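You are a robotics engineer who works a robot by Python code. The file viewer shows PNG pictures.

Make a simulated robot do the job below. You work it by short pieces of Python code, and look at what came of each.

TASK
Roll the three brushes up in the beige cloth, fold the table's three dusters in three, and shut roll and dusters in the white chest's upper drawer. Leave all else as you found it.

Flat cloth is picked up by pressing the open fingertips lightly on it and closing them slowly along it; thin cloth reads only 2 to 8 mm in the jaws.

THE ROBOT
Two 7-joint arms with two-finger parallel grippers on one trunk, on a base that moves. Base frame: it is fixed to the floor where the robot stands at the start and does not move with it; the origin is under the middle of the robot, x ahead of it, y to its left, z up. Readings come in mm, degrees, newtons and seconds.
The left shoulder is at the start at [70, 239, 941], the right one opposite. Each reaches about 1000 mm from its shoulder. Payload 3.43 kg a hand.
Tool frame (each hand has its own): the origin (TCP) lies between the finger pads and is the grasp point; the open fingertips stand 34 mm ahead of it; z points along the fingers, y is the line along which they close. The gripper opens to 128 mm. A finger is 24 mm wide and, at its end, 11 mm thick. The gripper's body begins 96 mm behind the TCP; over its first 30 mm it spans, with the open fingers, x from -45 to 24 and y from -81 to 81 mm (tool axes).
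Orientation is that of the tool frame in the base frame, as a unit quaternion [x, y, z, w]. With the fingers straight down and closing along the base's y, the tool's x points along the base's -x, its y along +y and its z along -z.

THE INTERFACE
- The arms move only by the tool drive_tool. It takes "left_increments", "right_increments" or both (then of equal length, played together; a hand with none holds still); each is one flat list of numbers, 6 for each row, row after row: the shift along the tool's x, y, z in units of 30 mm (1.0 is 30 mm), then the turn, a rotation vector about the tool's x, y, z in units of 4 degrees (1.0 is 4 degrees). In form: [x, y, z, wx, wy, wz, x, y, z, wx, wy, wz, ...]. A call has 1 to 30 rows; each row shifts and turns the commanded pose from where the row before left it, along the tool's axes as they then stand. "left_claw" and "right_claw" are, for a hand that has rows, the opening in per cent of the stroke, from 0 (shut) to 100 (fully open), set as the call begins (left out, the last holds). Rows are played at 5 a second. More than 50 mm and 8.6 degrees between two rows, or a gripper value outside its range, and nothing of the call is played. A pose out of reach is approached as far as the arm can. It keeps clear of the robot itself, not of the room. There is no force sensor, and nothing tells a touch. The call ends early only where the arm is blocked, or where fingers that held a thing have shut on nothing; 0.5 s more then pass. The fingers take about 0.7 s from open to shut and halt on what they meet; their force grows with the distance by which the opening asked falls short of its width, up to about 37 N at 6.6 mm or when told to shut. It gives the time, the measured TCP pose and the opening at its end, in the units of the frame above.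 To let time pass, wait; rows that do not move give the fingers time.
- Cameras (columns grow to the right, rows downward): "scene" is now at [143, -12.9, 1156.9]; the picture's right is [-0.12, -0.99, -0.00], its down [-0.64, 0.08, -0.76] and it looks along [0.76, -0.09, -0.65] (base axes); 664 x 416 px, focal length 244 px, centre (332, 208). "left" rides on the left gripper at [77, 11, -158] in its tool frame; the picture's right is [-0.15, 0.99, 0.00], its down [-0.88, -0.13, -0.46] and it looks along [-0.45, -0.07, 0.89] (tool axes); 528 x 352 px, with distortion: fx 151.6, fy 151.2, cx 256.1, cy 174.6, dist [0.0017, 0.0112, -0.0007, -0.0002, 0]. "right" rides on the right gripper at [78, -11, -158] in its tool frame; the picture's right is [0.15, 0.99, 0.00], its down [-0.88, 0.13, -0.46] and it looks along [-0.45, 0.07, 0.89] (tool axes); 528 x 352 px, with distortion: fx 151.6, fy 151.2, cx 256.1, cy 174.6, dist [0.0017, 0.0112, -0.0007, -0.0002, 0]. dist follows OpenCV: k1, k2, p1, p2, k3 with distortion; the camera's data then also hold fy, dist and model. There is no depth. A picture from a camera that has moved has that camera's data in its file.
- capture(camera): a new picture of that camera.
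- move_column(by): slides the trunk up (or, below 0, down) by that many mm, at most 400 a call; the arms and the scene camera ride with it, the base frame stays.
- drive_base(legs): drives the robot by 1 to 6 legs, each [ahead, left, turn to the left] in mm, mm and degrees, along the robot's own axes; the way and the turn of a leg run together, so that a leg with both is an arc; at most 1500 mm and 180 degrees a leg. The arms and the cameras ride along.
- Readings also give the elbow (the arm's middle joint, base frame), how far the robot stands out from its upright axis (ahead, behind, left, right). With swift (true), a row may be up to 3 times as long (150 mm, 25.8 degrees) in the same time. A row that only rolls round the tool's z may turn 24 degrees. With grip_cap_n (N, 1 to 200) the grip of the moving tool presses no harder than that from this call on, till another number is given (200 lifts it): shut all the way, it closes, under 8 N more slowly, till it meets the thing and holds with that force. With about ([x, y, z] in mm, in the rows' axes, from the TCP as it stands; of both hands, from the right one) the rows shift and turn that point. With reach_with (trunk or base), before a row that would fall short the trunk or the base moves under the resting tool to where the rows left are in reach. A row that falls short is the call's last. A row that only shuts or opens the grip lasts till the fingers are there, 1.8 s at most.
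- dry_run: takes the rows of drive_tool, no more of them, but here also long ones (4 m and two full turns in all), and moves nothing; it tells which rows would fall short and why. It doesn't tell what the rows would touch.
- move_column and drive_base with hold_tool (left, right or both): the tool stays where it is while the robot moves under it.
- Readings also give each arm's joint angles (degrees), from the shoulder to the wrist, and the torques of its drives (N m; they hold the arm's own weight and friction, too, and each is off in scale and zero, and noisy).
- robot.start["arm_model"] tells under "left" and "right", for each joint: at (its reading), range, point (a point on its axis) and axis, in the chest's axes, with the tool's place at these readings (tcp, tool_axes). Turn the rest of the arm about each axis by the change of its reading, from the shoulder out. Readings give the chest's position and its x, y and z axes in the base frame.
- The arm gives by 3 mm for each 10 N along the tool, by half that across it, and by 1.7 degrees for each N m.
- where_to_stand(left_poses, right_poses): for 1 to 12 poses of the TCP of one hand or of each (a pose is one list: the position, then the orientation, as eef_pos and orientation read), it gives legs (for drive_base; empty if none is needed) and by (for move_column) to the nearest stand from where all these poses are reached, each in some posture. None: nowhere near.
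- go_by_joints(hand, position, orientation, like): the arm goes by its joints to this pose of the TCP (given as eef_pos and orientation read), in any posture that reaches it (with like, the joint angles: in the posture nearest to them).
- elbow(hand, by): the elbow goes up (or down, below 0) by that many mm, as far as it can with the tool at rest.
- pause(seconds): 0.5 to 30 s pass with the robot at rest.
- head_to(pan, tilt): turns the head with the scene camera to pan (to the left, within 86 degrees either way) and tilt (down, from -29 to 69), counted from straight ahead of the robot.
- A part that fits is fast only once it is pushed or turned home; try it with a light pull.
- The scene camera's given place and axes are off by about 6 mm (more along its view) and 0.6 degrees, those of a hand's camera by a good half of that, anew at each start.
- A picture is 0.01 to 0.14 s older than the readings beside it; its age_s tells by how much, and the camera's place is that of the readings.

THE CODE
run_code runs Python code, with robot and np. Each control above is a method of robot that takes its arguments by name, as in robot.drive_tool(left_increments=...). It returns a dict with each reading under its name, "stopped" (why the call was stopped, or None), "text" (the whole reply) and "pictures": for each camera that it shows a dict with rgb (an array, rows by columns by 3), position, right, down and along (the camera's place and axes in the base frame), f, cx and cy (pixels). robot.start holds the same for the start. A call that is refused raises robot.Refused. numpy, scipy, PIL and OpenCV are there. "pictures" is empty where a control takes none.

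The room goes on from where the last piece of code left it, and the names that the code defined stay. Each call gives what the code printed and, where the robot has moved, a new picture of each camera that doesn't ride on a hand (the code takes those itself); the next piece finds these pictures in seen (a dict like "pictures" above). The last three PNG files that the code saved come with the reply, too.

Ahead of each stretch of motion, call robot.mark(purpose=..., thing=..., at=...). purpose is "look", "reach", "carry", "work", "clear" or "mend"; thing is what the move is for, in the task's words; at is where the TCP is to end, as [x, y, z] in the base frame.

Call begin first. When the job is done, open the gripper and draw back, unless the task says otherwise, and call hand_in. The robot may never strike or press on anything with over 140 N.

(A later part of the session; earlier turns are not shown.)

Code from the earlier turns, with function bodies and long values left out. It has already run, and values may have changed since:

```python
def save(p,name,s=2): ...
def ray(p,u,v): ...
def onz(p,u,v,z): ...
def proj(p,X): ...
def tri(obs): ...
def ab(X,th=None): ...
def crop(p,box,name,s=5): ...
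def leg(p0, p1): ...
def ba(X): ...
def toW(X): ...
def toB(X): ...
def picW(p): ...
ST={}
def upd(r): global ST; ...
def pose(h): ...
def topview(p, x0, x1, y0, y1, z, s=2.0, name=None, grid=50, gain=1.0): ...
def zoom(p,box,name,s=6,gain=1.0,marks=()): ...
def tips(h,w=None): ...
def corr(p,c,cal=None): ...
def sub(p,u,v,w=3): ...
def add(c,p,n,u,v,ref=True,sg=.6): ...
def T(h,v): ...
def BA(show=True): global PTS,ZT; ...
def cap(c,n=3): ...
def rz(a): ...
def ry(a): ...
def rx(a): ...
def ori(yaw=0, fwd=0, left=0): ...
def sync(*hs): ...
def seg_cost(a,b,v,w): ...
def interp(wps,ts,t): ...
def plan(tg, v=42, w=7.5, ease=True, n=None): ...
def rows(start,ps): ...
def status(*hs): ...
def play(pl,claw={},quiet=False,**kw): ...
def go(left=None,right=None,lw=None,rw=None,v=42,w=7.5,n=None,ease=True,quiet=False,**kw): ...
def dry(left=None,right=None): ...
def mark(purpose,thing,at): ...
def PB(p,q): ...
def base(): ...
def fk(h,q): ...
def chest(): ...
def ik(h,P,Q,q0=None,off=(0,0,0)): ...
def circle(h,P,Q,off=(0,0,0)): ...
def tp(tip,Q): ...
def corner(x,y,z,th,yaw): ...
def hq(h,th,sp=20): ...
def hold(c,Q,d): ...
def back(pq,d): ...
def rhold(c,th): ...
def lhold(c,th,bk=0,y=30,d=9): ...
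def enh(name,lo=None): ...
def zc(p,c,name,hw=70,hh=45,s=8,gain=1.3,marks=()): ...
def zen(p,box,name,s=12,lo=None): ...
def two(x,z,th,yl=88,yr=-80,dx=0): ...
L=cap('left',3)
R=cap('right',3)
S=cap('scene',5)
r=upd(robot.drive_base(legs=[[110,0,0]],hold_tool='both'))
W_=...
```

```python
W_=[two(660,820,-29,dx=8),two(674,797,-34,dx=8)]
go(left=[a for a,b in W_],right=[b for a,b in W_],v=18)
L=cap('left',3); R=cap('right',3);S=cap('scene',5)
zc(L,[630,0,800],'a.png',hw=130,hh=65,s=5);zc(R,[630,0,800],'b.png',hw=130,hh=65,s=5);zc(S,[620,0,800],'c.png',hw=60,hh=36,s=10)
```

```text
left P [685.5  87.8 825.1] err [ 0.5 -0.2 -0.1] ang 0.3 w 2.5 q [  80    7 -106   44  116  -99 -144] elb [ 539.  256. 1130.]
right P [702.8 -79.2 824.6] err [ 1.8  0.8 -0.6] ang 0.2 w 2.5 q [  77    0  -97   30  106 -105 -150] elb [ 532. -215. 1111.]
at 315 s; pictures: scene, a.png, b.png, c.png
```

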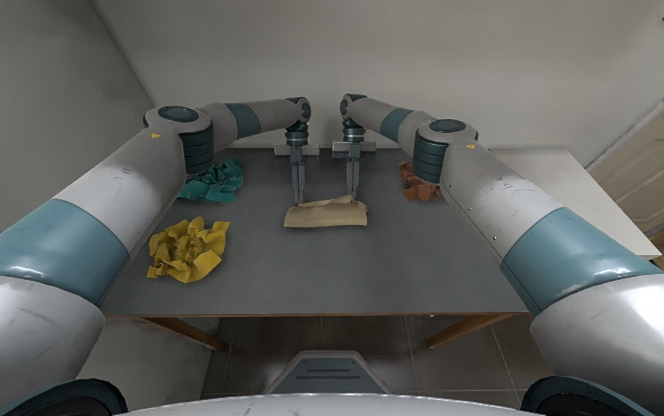

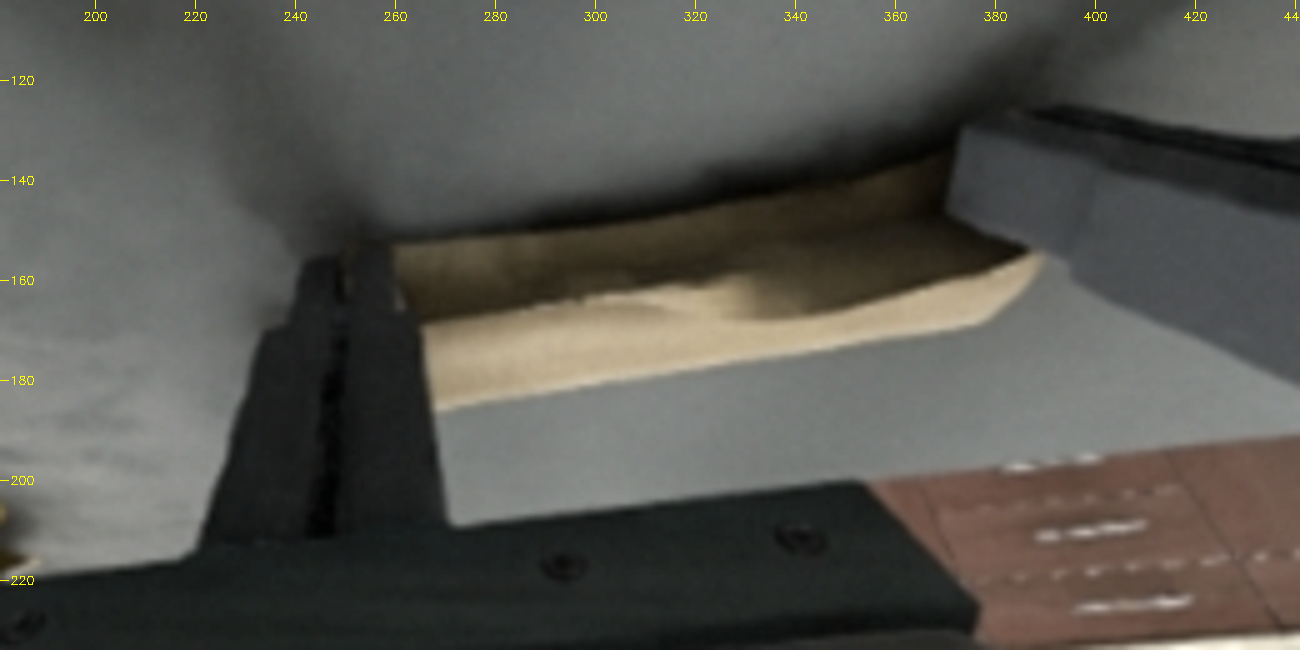

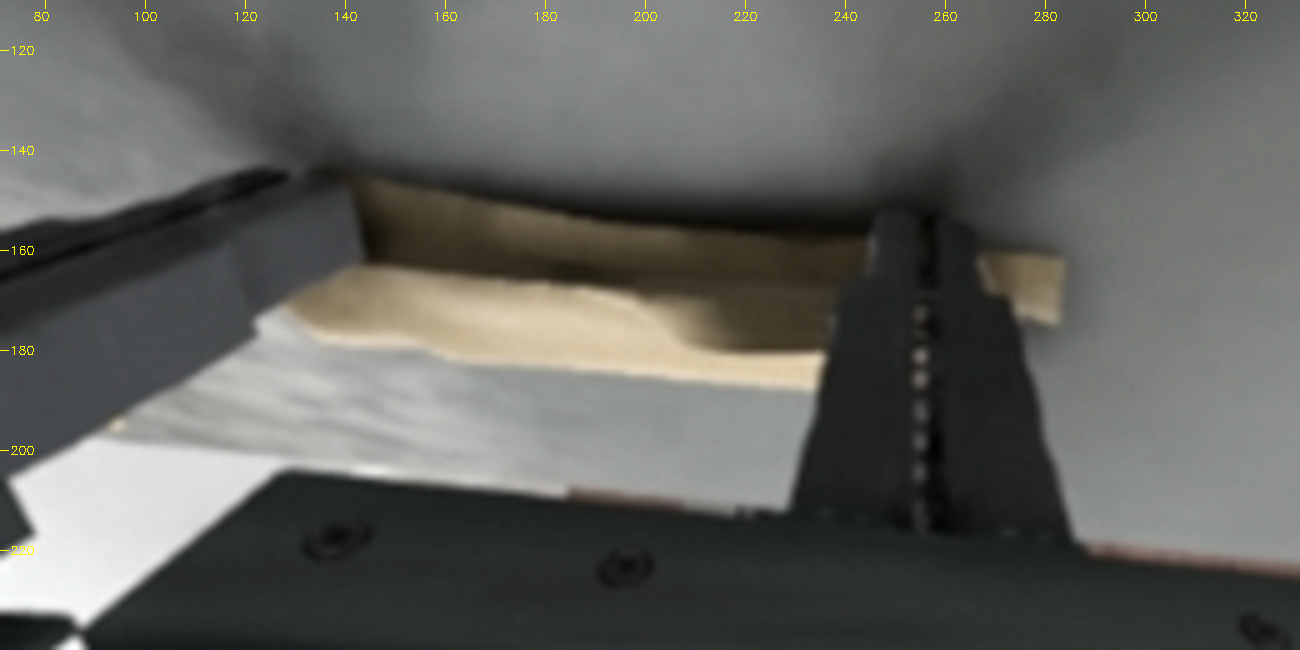

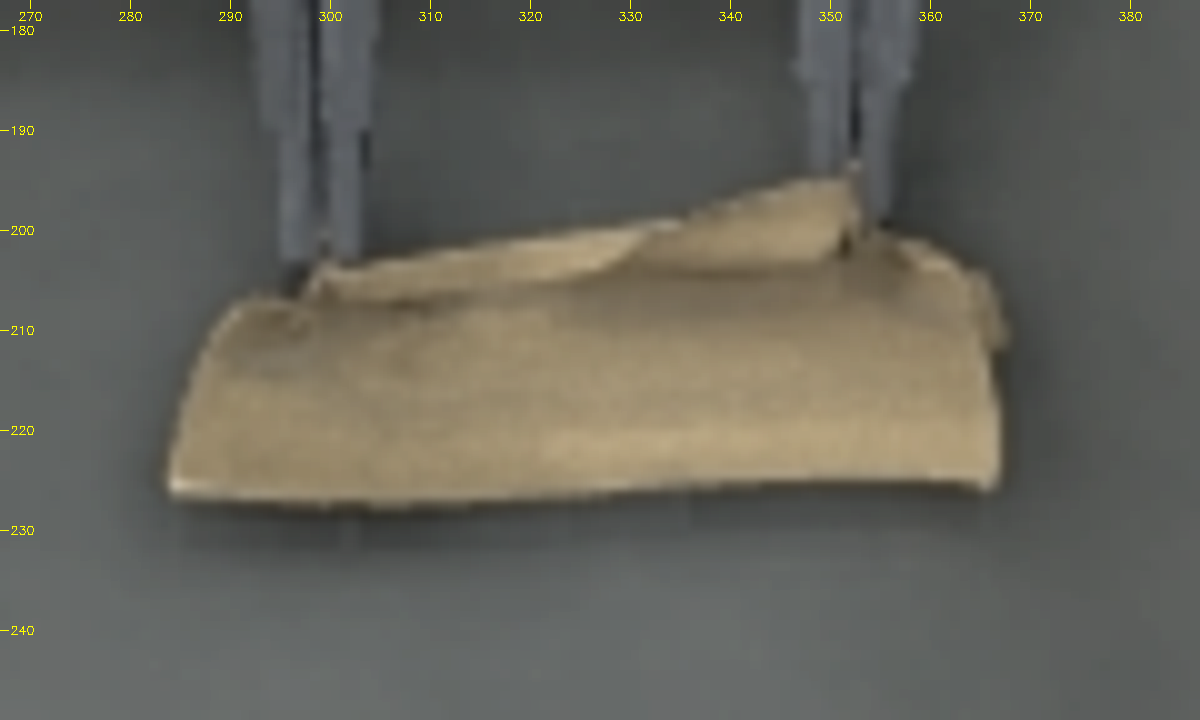

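```python
print(onz(S,284,226,790),onz(S,325,226.5,790),onz(S,366,225.5,790))
print('arch end',tri([(R,284,161.5),(S,366.5,205)]),tri([(R,283,174.5),(S,368,211)]))
print(onz(R,284,161.5,795),onz(R,283,174.5,795))
print('far bottom', onz(R,200,153,781),onz(L,320,145,781))
topview(S,540,740,-170,170,795,s=3,name='a.png',gain=1.2);None
```

```text
[582. 129. 790.] [579.8   7.  790. ] [ 582.9 -115.7  790. ]
arch end (array([ 668.3, -124.6,  779.2]), [array([1.4, 0.4]), array([-0.7,  0.2])]) (array([ 640.6, -128.3,  785. ]), [array([-0.1, -0. ]), array([ 0.1, -0. ])])
[ 691.2 -115.7  795. ] [ 657.6 -123.7  795. ]
far bottom [665.2   0.4 781. ] [663.3  -9.5 781. ]
at 315 s; pictures: a.png
```

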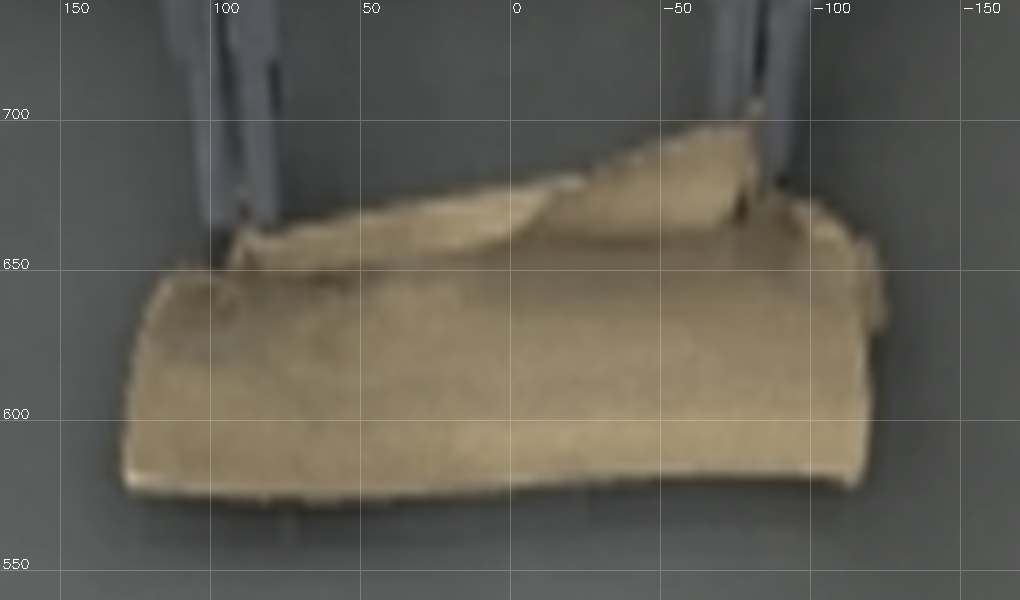

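```python
mark('mend','beige cloth',tp([535,-76,800],ori(180,45))[0])
go(left=[tp([650,84,828],ori(-180,-26)),tp([630,80,838],ori(-180,-16)),tp([616,74,832],ori(-180,-10)),tp([612,70,818],ori(-180,-8))],
   right=[tp([660,-80,838],ori(180,-22)),tp([612,-80,866],ori(180,2)),tp([562,-78,850],ori(180,28)),tp([538,-76,806],ori(180,48))],v=26)
L=cap('left',3); R=cap('right',3);S=cap('scene',5)
zc(L,[610,0,800],'a.png',hw=130,hh=65,s=5);zc(R,[610,0,800],'b.png',hw=130,hh=65,s=5);zc(S,[600,0,800],'c.png',hw=60,hh=36,s=10)
```

```text
left P [616.7  69.6 851.6] err [-0.1 -0.4 -0.1] ang 0.3 w 2.5 q [  91   21 -110   95   97  -72 -109] elb [ 528.  363. 1205.]
right P [513.1 -75.8 828.4] err [ 0.4  0.2 -0.4] ang 0.3 w 2.5 q [  75   18 -123  137   14 -107  -54] elb [ 511. -348. 1083.]
at 318 s; pictures: scene, a.png, b.png, c.png
```

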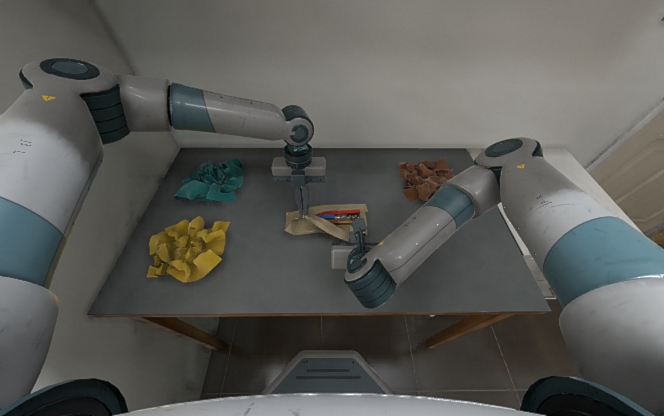

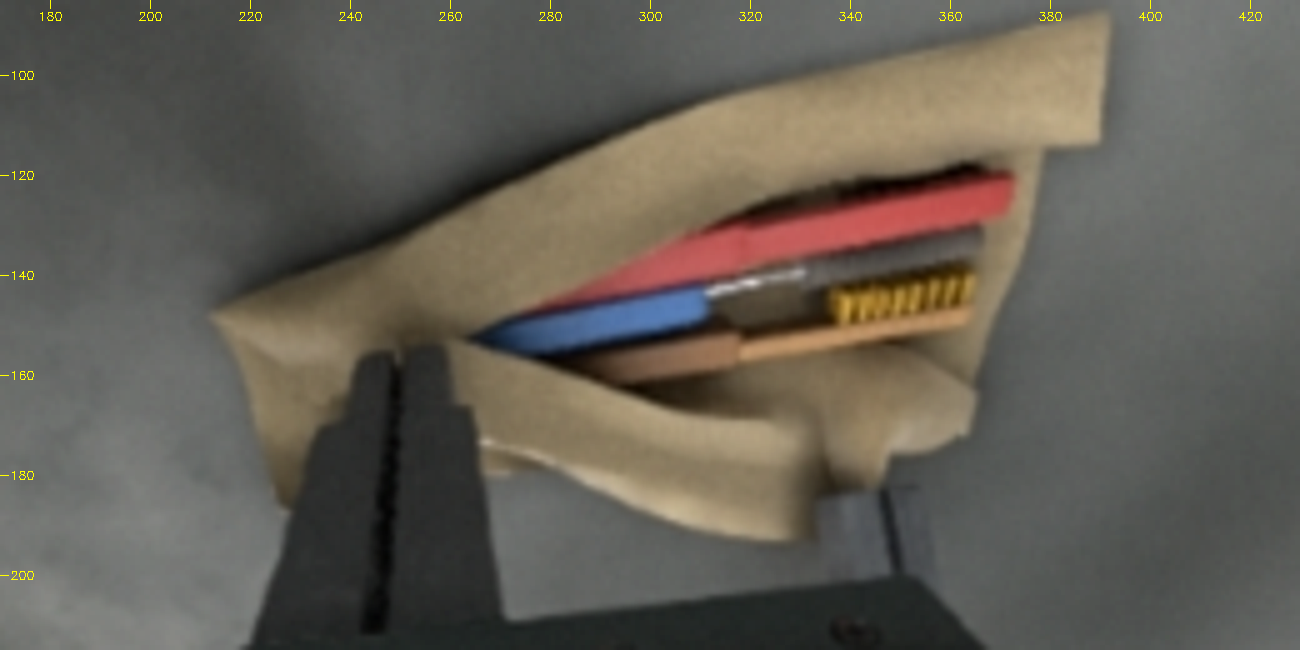

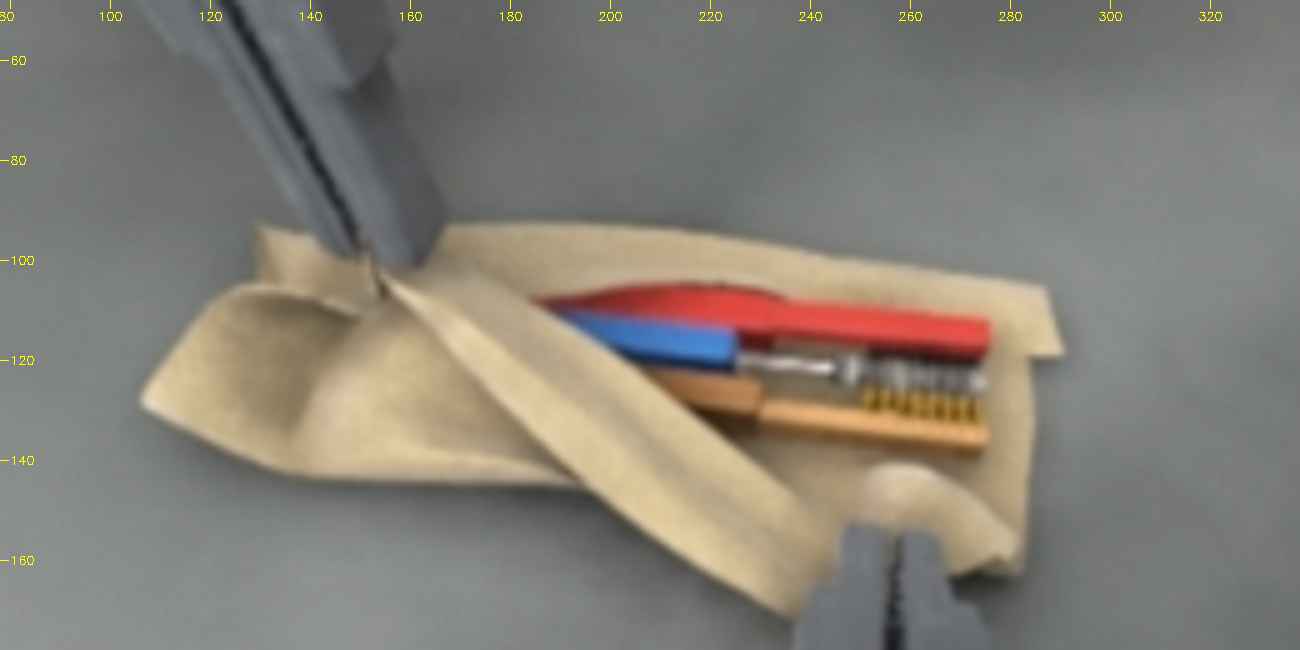

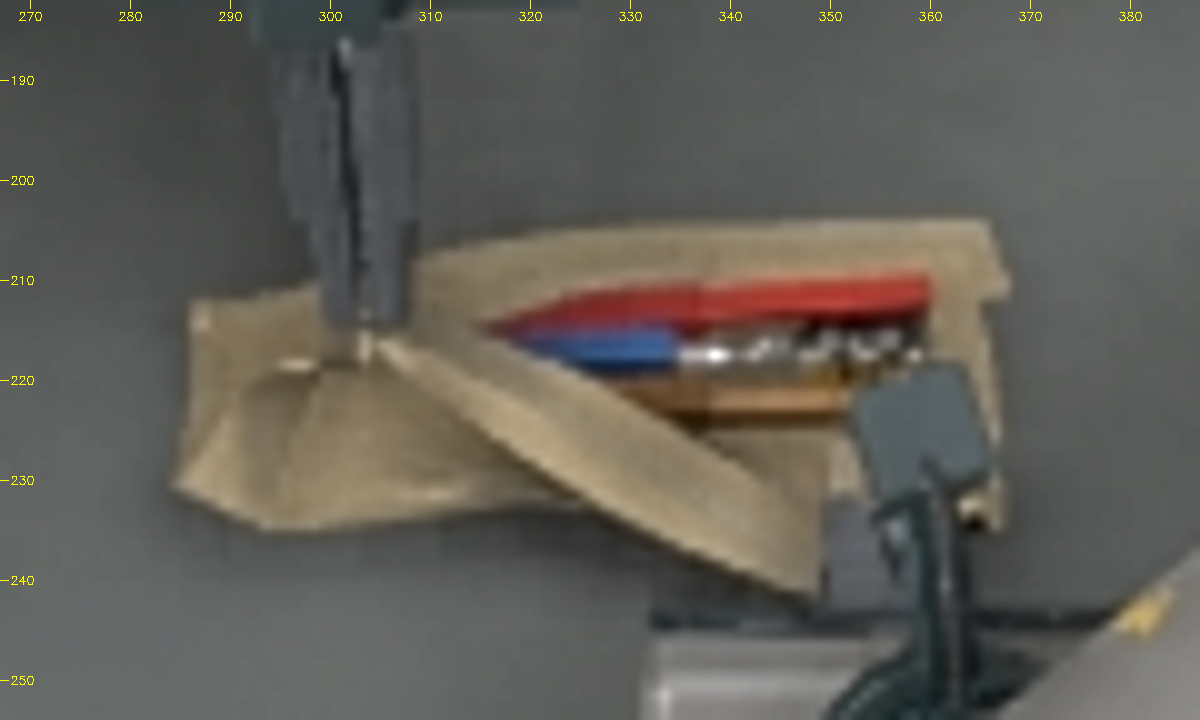

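```python
for nm,l,r in [('corner',(389.5,113),(290.3,119)),('fold end',(392,87.5),(287,105.5)),('red head far top',(372,119.5),(276,112)),('red head near top',(372.5,126.5),(276,115.5)),('wood end',(364,149),(275.5,136)),('red neck far',(318,130),(232,108))]:
    print(nm,tri([(L,*l),(R,*r)]))
zen(L,(270,80,400,170),'a.png',10);zen(R,(180,85,300,145),'b.png',10)
```

```text
corner (array([ 638.5, -128.2,  781.5]), [array([ 1.6, -0.4]), array([-0.9,  0.5])])
fold end (array([ 670.1, -122.2,  778.6]), [array([ 2.1, -0.7]), array([-1. ,  0.6])])
red head far top (array([637.7, -99.8, 792.4]), [array([ 2.2, -0.6]), array([-1.3,  0.7])])
red head near top (array([ 628.6, -100.4,  795.1]), [array([ 1.4, -0.3]), array([-0.8,  0.4])])
wood end (array([ 592.4, -101.7,  790.9]), [array([ 1.7, -0.3]), array([-1.3,  0.5])])
red neck far (array([634. , -28.7, 790.6]), [array([ 1.3, -0.5]), array([-1. ,  0.3])])
at 318 s; pictures: a.png, b.png
```

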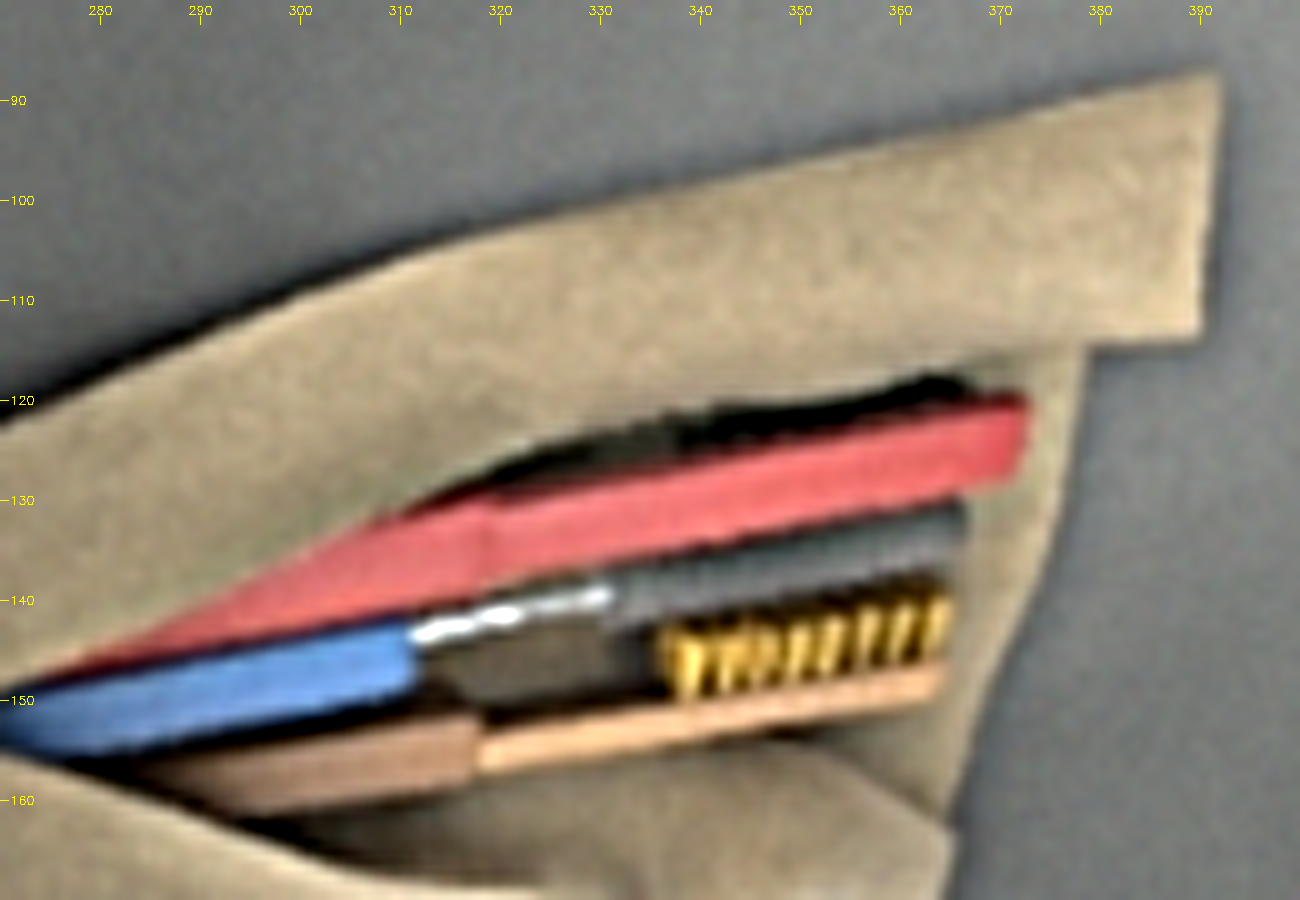

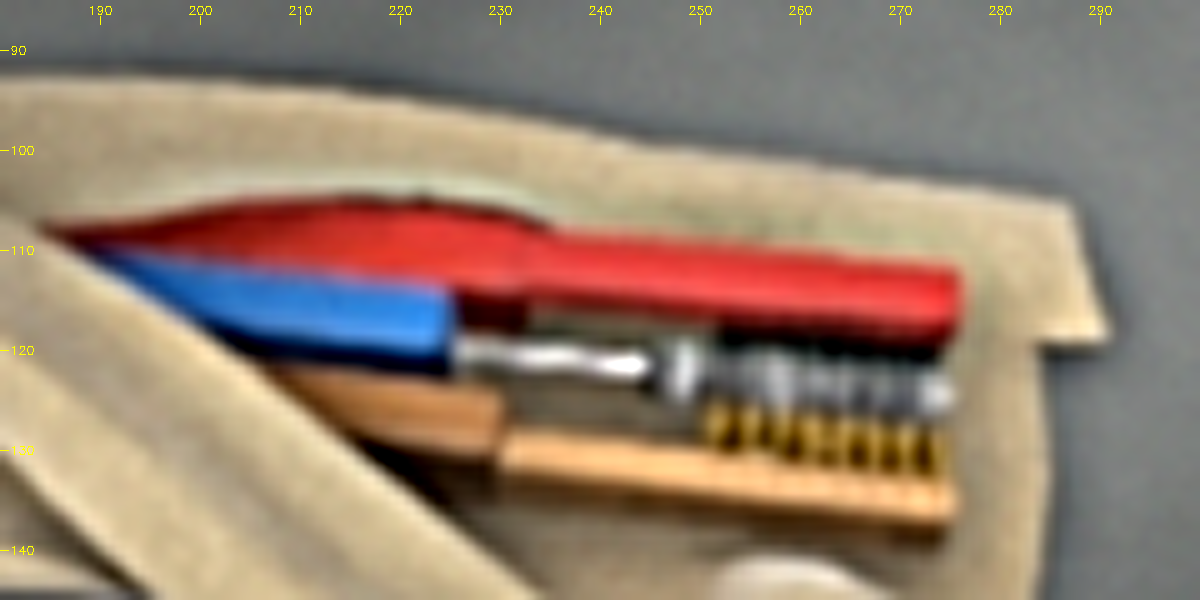

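```python
mark('mend','beige cloth',tp([536,-76,792],ori(180,48))[0])
go(left=[tp([612,70,807],ori(-180,-6))],right=[tp([537,-75,793],ori(180,48))],n=2)
go(rw=30,n=1,quiet=True)
QR=ori(90,0,0)
mark('reach','beige cloth',tp([655,-117,785],QR)[0])
go(right=[tp([520,-82,822],ori(180,42)),tp([590,-112,850],ori(135,18)),tp([655,-117,822],QR)],rw=46,w=8.4)
L=cap('left',3); R=cap('right',3)
zc(L,[610,-20,800],'a.png',hw=110,hh=65,s=6);zc(R,[630,-90,790],'b.png',hw=70,hh=50,s=8)
```

```text
left P [614.9  69.8 841. ] err [-0.7 -0.2  0.2] ang 0.1 w 2.5 q [  90   22 -111   97   93  -70 -106] elb [ 528.  366. 1201.]
right P [512.3 -74.9 816.6] err [0.6 0.1 0.8] ang 0.2 w 2.5 q [  73   17 -124  135   12 -107  -54] elb [ 510. -345. 1075.]
right P [ 654.7 -116.7  855.7] err [-0.3  0.3 -0.3] ang 0.1 w 45.6 q [ 73  28 -83  97  75 -91 -23] elb [ 492. -416. 1099.]
at 323 s; pictures: scene, a.png, b.png
```

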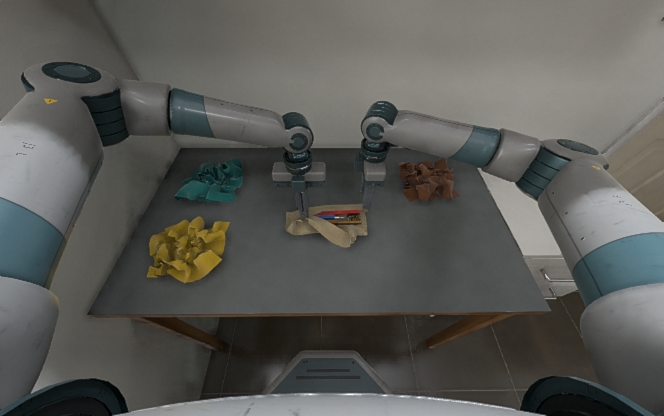

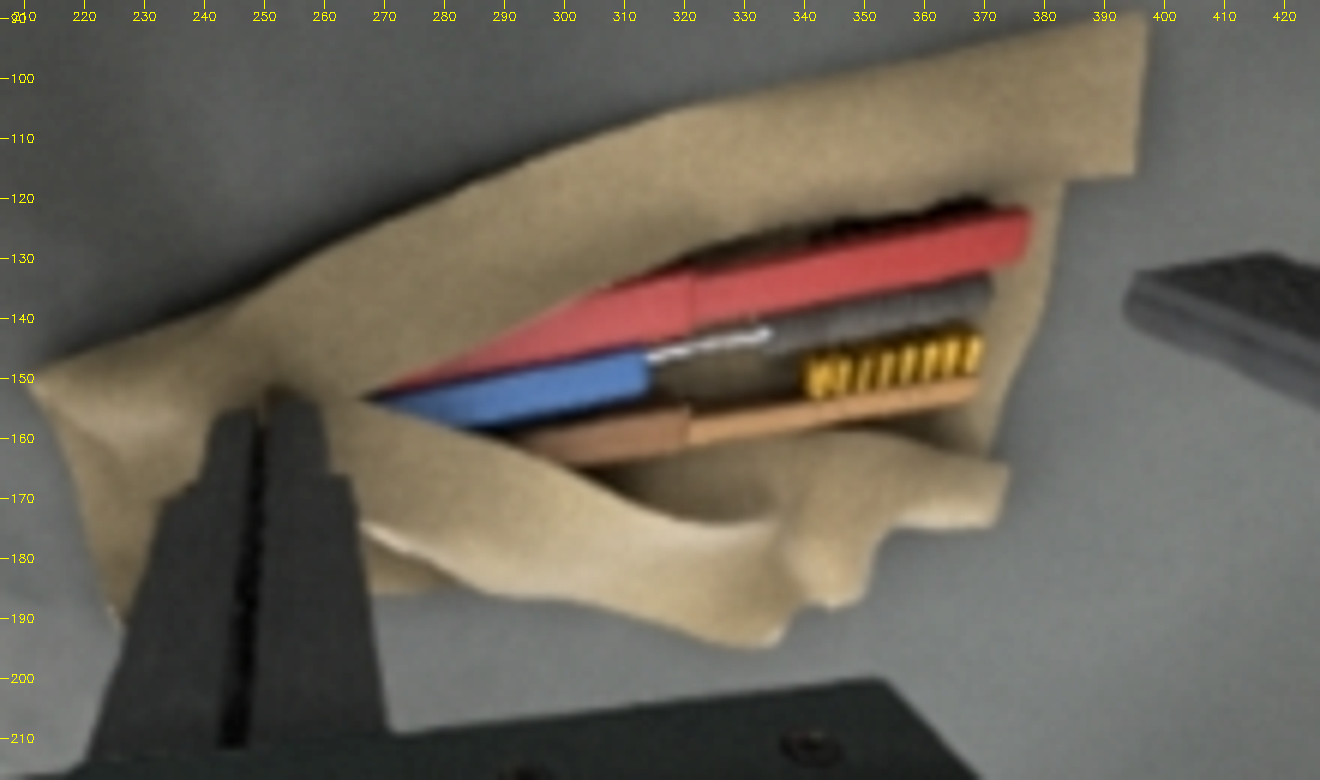

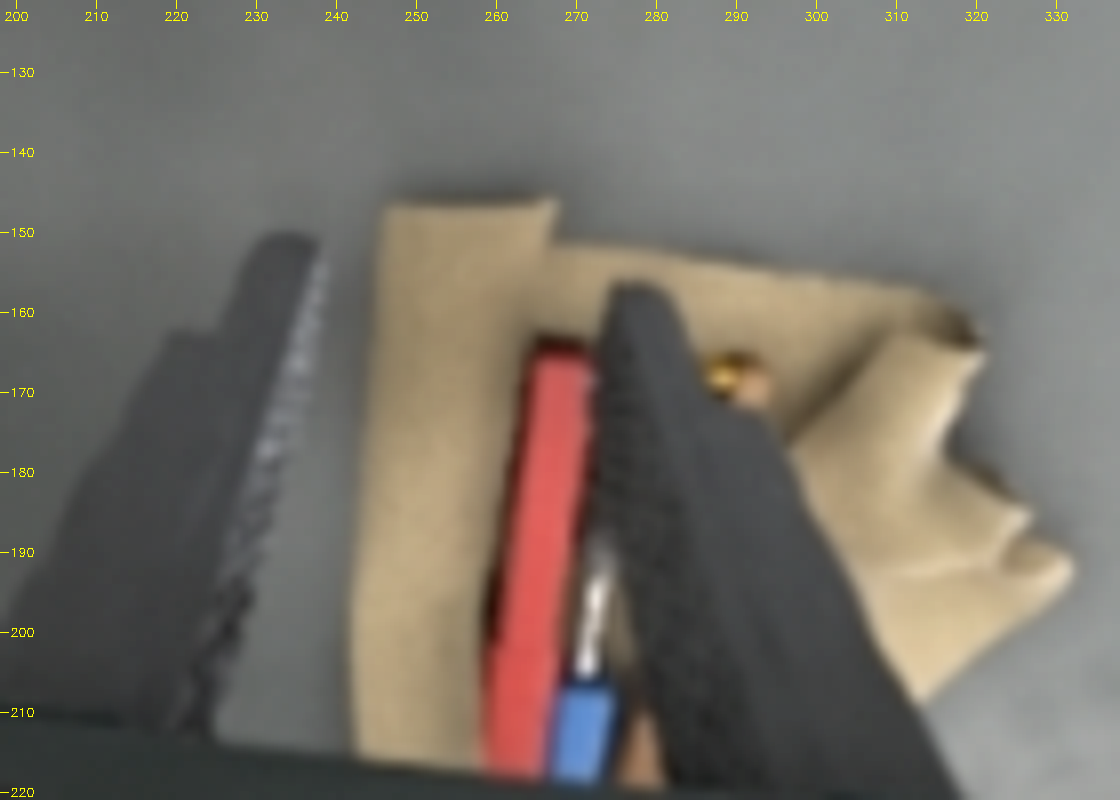

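```python
go(right=[tp([654,-116,783.5],QR)],rw=42,v=22)
mark('work','beige cloth',tp([612,-120,806],QR)[0])
go(right=[tp([663,-116,784],QR)],rw=0,n=4,grip_cap_n=25)
if ST['right_grip_width']>1:
    go(right=[tp([657,-118,802],QR),tp([642,-120,813],QR),tp([622,-121,812],QR)],v=14)
L=cap('left',3);S=cap('scene',5)
zc(L,[620,-30,800],'a.png',hw=100,hh=60,s=6);zc(S,[600,0,800],'c.png',hw=60,hh=36,s=10)
```

```text
right P [ 654.1 -116.2  817.1] err [ 0.1 -0.2 -0.4] ang 0.2 w 41.5 q [ 70  28 -85  95  72 -87 -23] elb [ 488. -412. 1082.]
right P [ 662.9 -116.1  817.6] err [-0.1 -0.1 -0.4] ang 0.2 w 2.1 q [ 71  27 -85  93  72 -87 -24] elb [ 490. -409. 1083.]
right P [ 622.4 -121.8  845.3] err [ 0.4 -0.8 -0.7] ang 0.2 w 2.2 q [ 71  30 -84 103  74 -90 -18] elb [ 481. -431. 1092.]
at 327 s; pictures: scene, a.png, c.png
```

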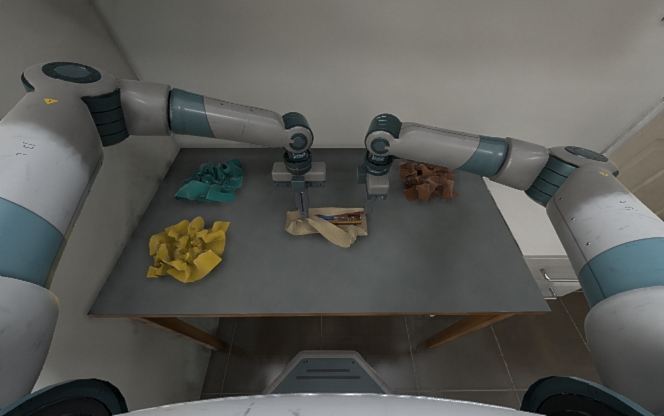

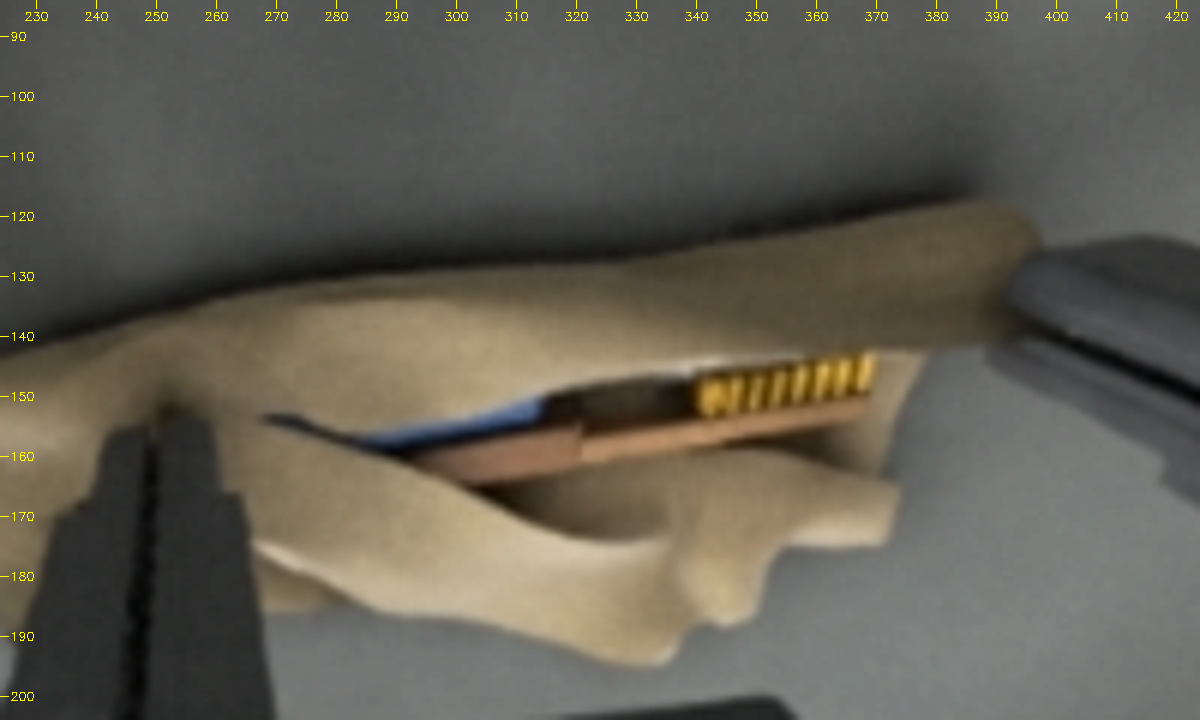

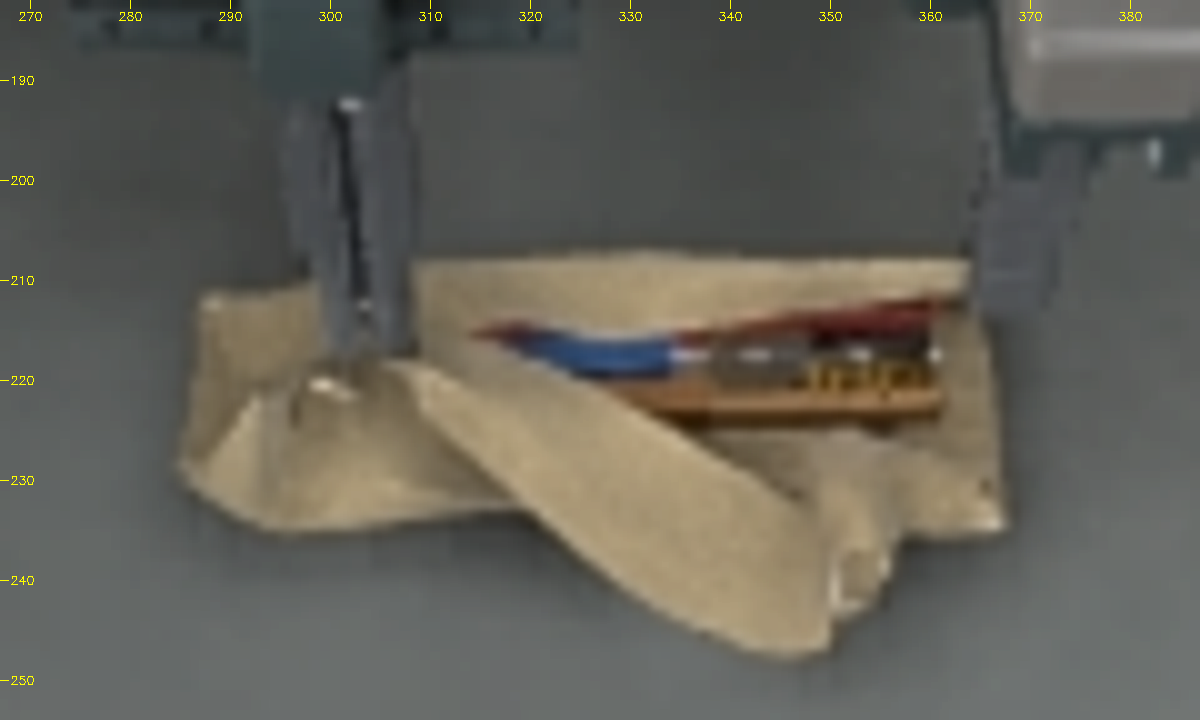

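```python
go(right=[tp([608,-121,808],QR),tp([597,-121,801],QR)],v=12)
L=cap('left',3);zc(L,[620,-30,800],'b.png',hw=100,hh=60,s=6)
mark('clear','beige cloth',tp([570,-118,840],QR)[0])
go(rw=14,n=1,quiet=True)
go(right=[tp([584,-121,801],QR),tp([578,-121,816],QR),tp([570,-118,840],QR)],v=18)
L=cap('left',3);S=cap('scene',5)
zc(L,[600,-30,800],'a.png',hw=100,hh=60,s=6);zc(S,[600,0,800],'c.png',hw=60,hh=36,s=10)
```

```text
right P [ 597.4 -120.9  834.8] err [ 0.4  0.1 -0.2] ang 0.3 w 2.2 q [ 70  31 -84 107  72 -90 -15] elb [ 475. -439. 1082.]
right P [ 569.5 -118.7  873.5] err [-0.5 -0.7 -0.5] ang 0.2 w 14.2 q [ 72  32 -83 114  75 -94 -10] elb [ 476. -445. 1098.]
at 336 s; pictures: scene, b.png, a.png, c.png
```

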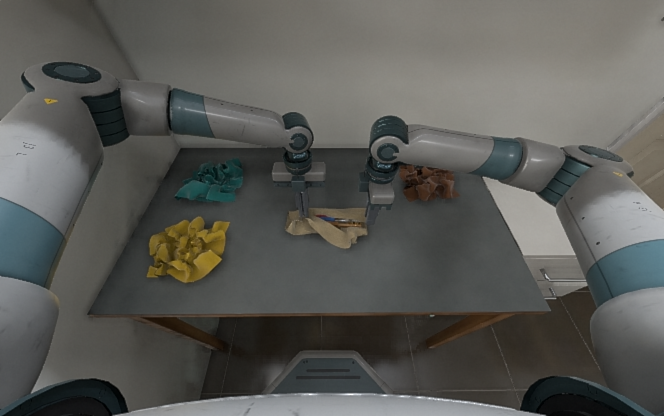

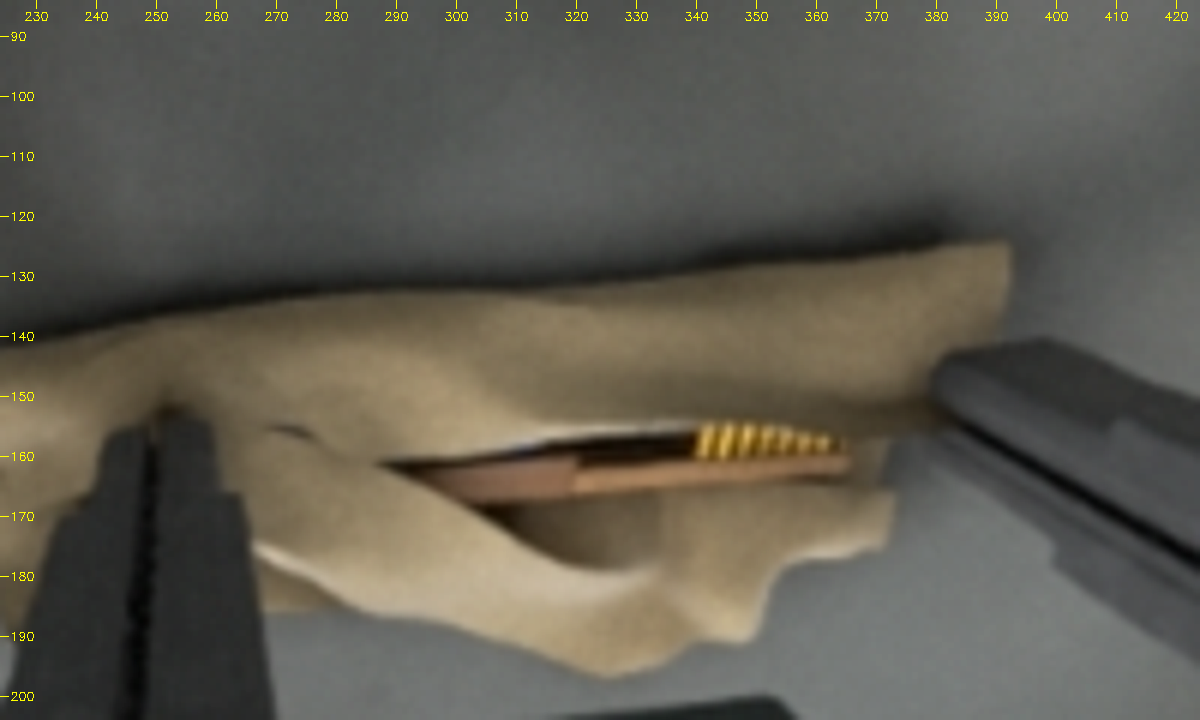

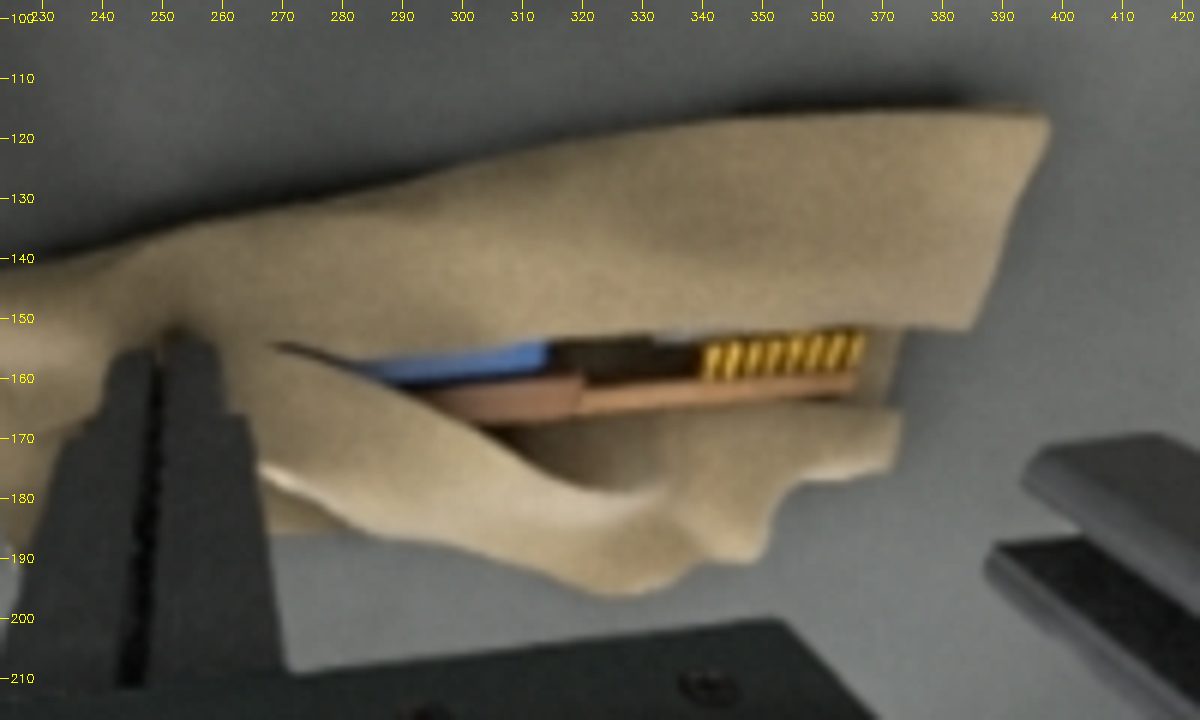

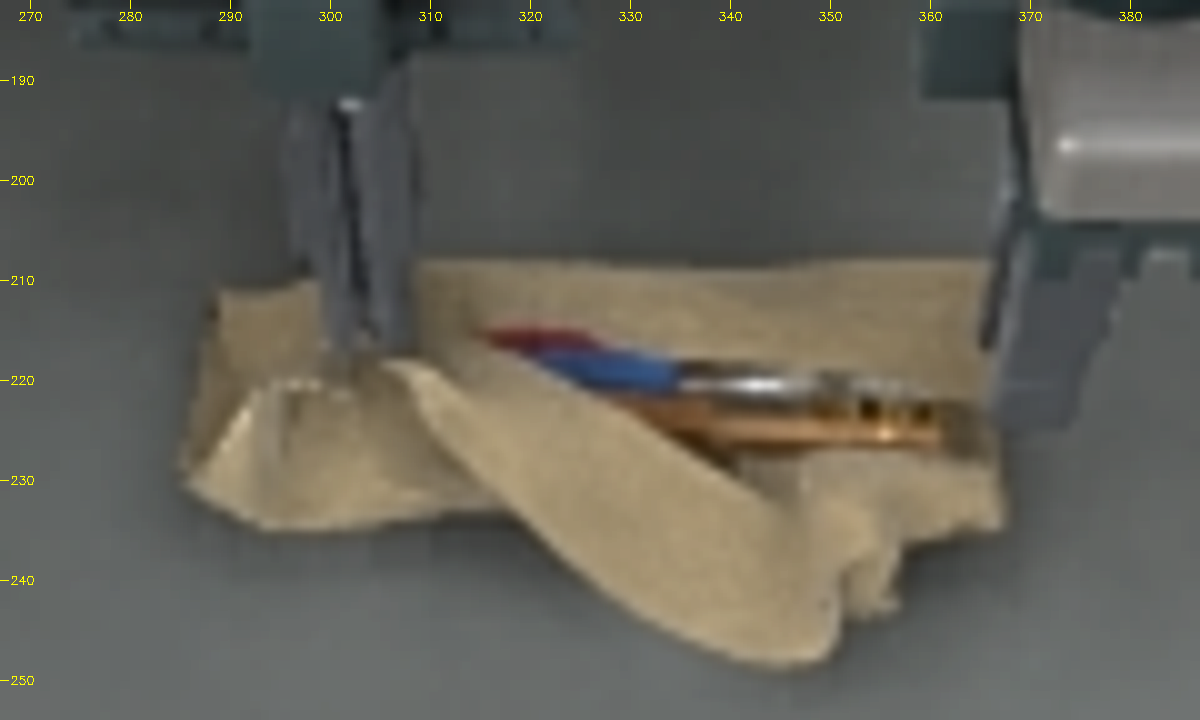

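```python
pre=corner(492,-62,806,46,180)
dry(right=[tp([520,-95,850],ori(135,22)),pre])
mark('reach','beige cloth',pre[0])
go(right=[tp([520,-95,850],ori(135,22)),pre],rw=50,w=8.4)
L=cap('left',3); R=cap('right',3)
zc(L,[550,-40,790],'a.png',hw=70,hh=45,s=8);zc(R,[550,-30,790],'b.png',hw=80,hh=50,s=8);topview(R,460,680,-150,150,788,s=3.5,name='c.png');None
```

```text
every row is in reach
right P [475.9 -61.9 838.2] err [-0.   0.1 -0.1] ang 0.1 w 50.2 q [  77   11 -126  140   20 -112  -45] elb [ 525. -298. 1096.]
at 339 s; pictures: scene, a.png, b.png, c.png
```

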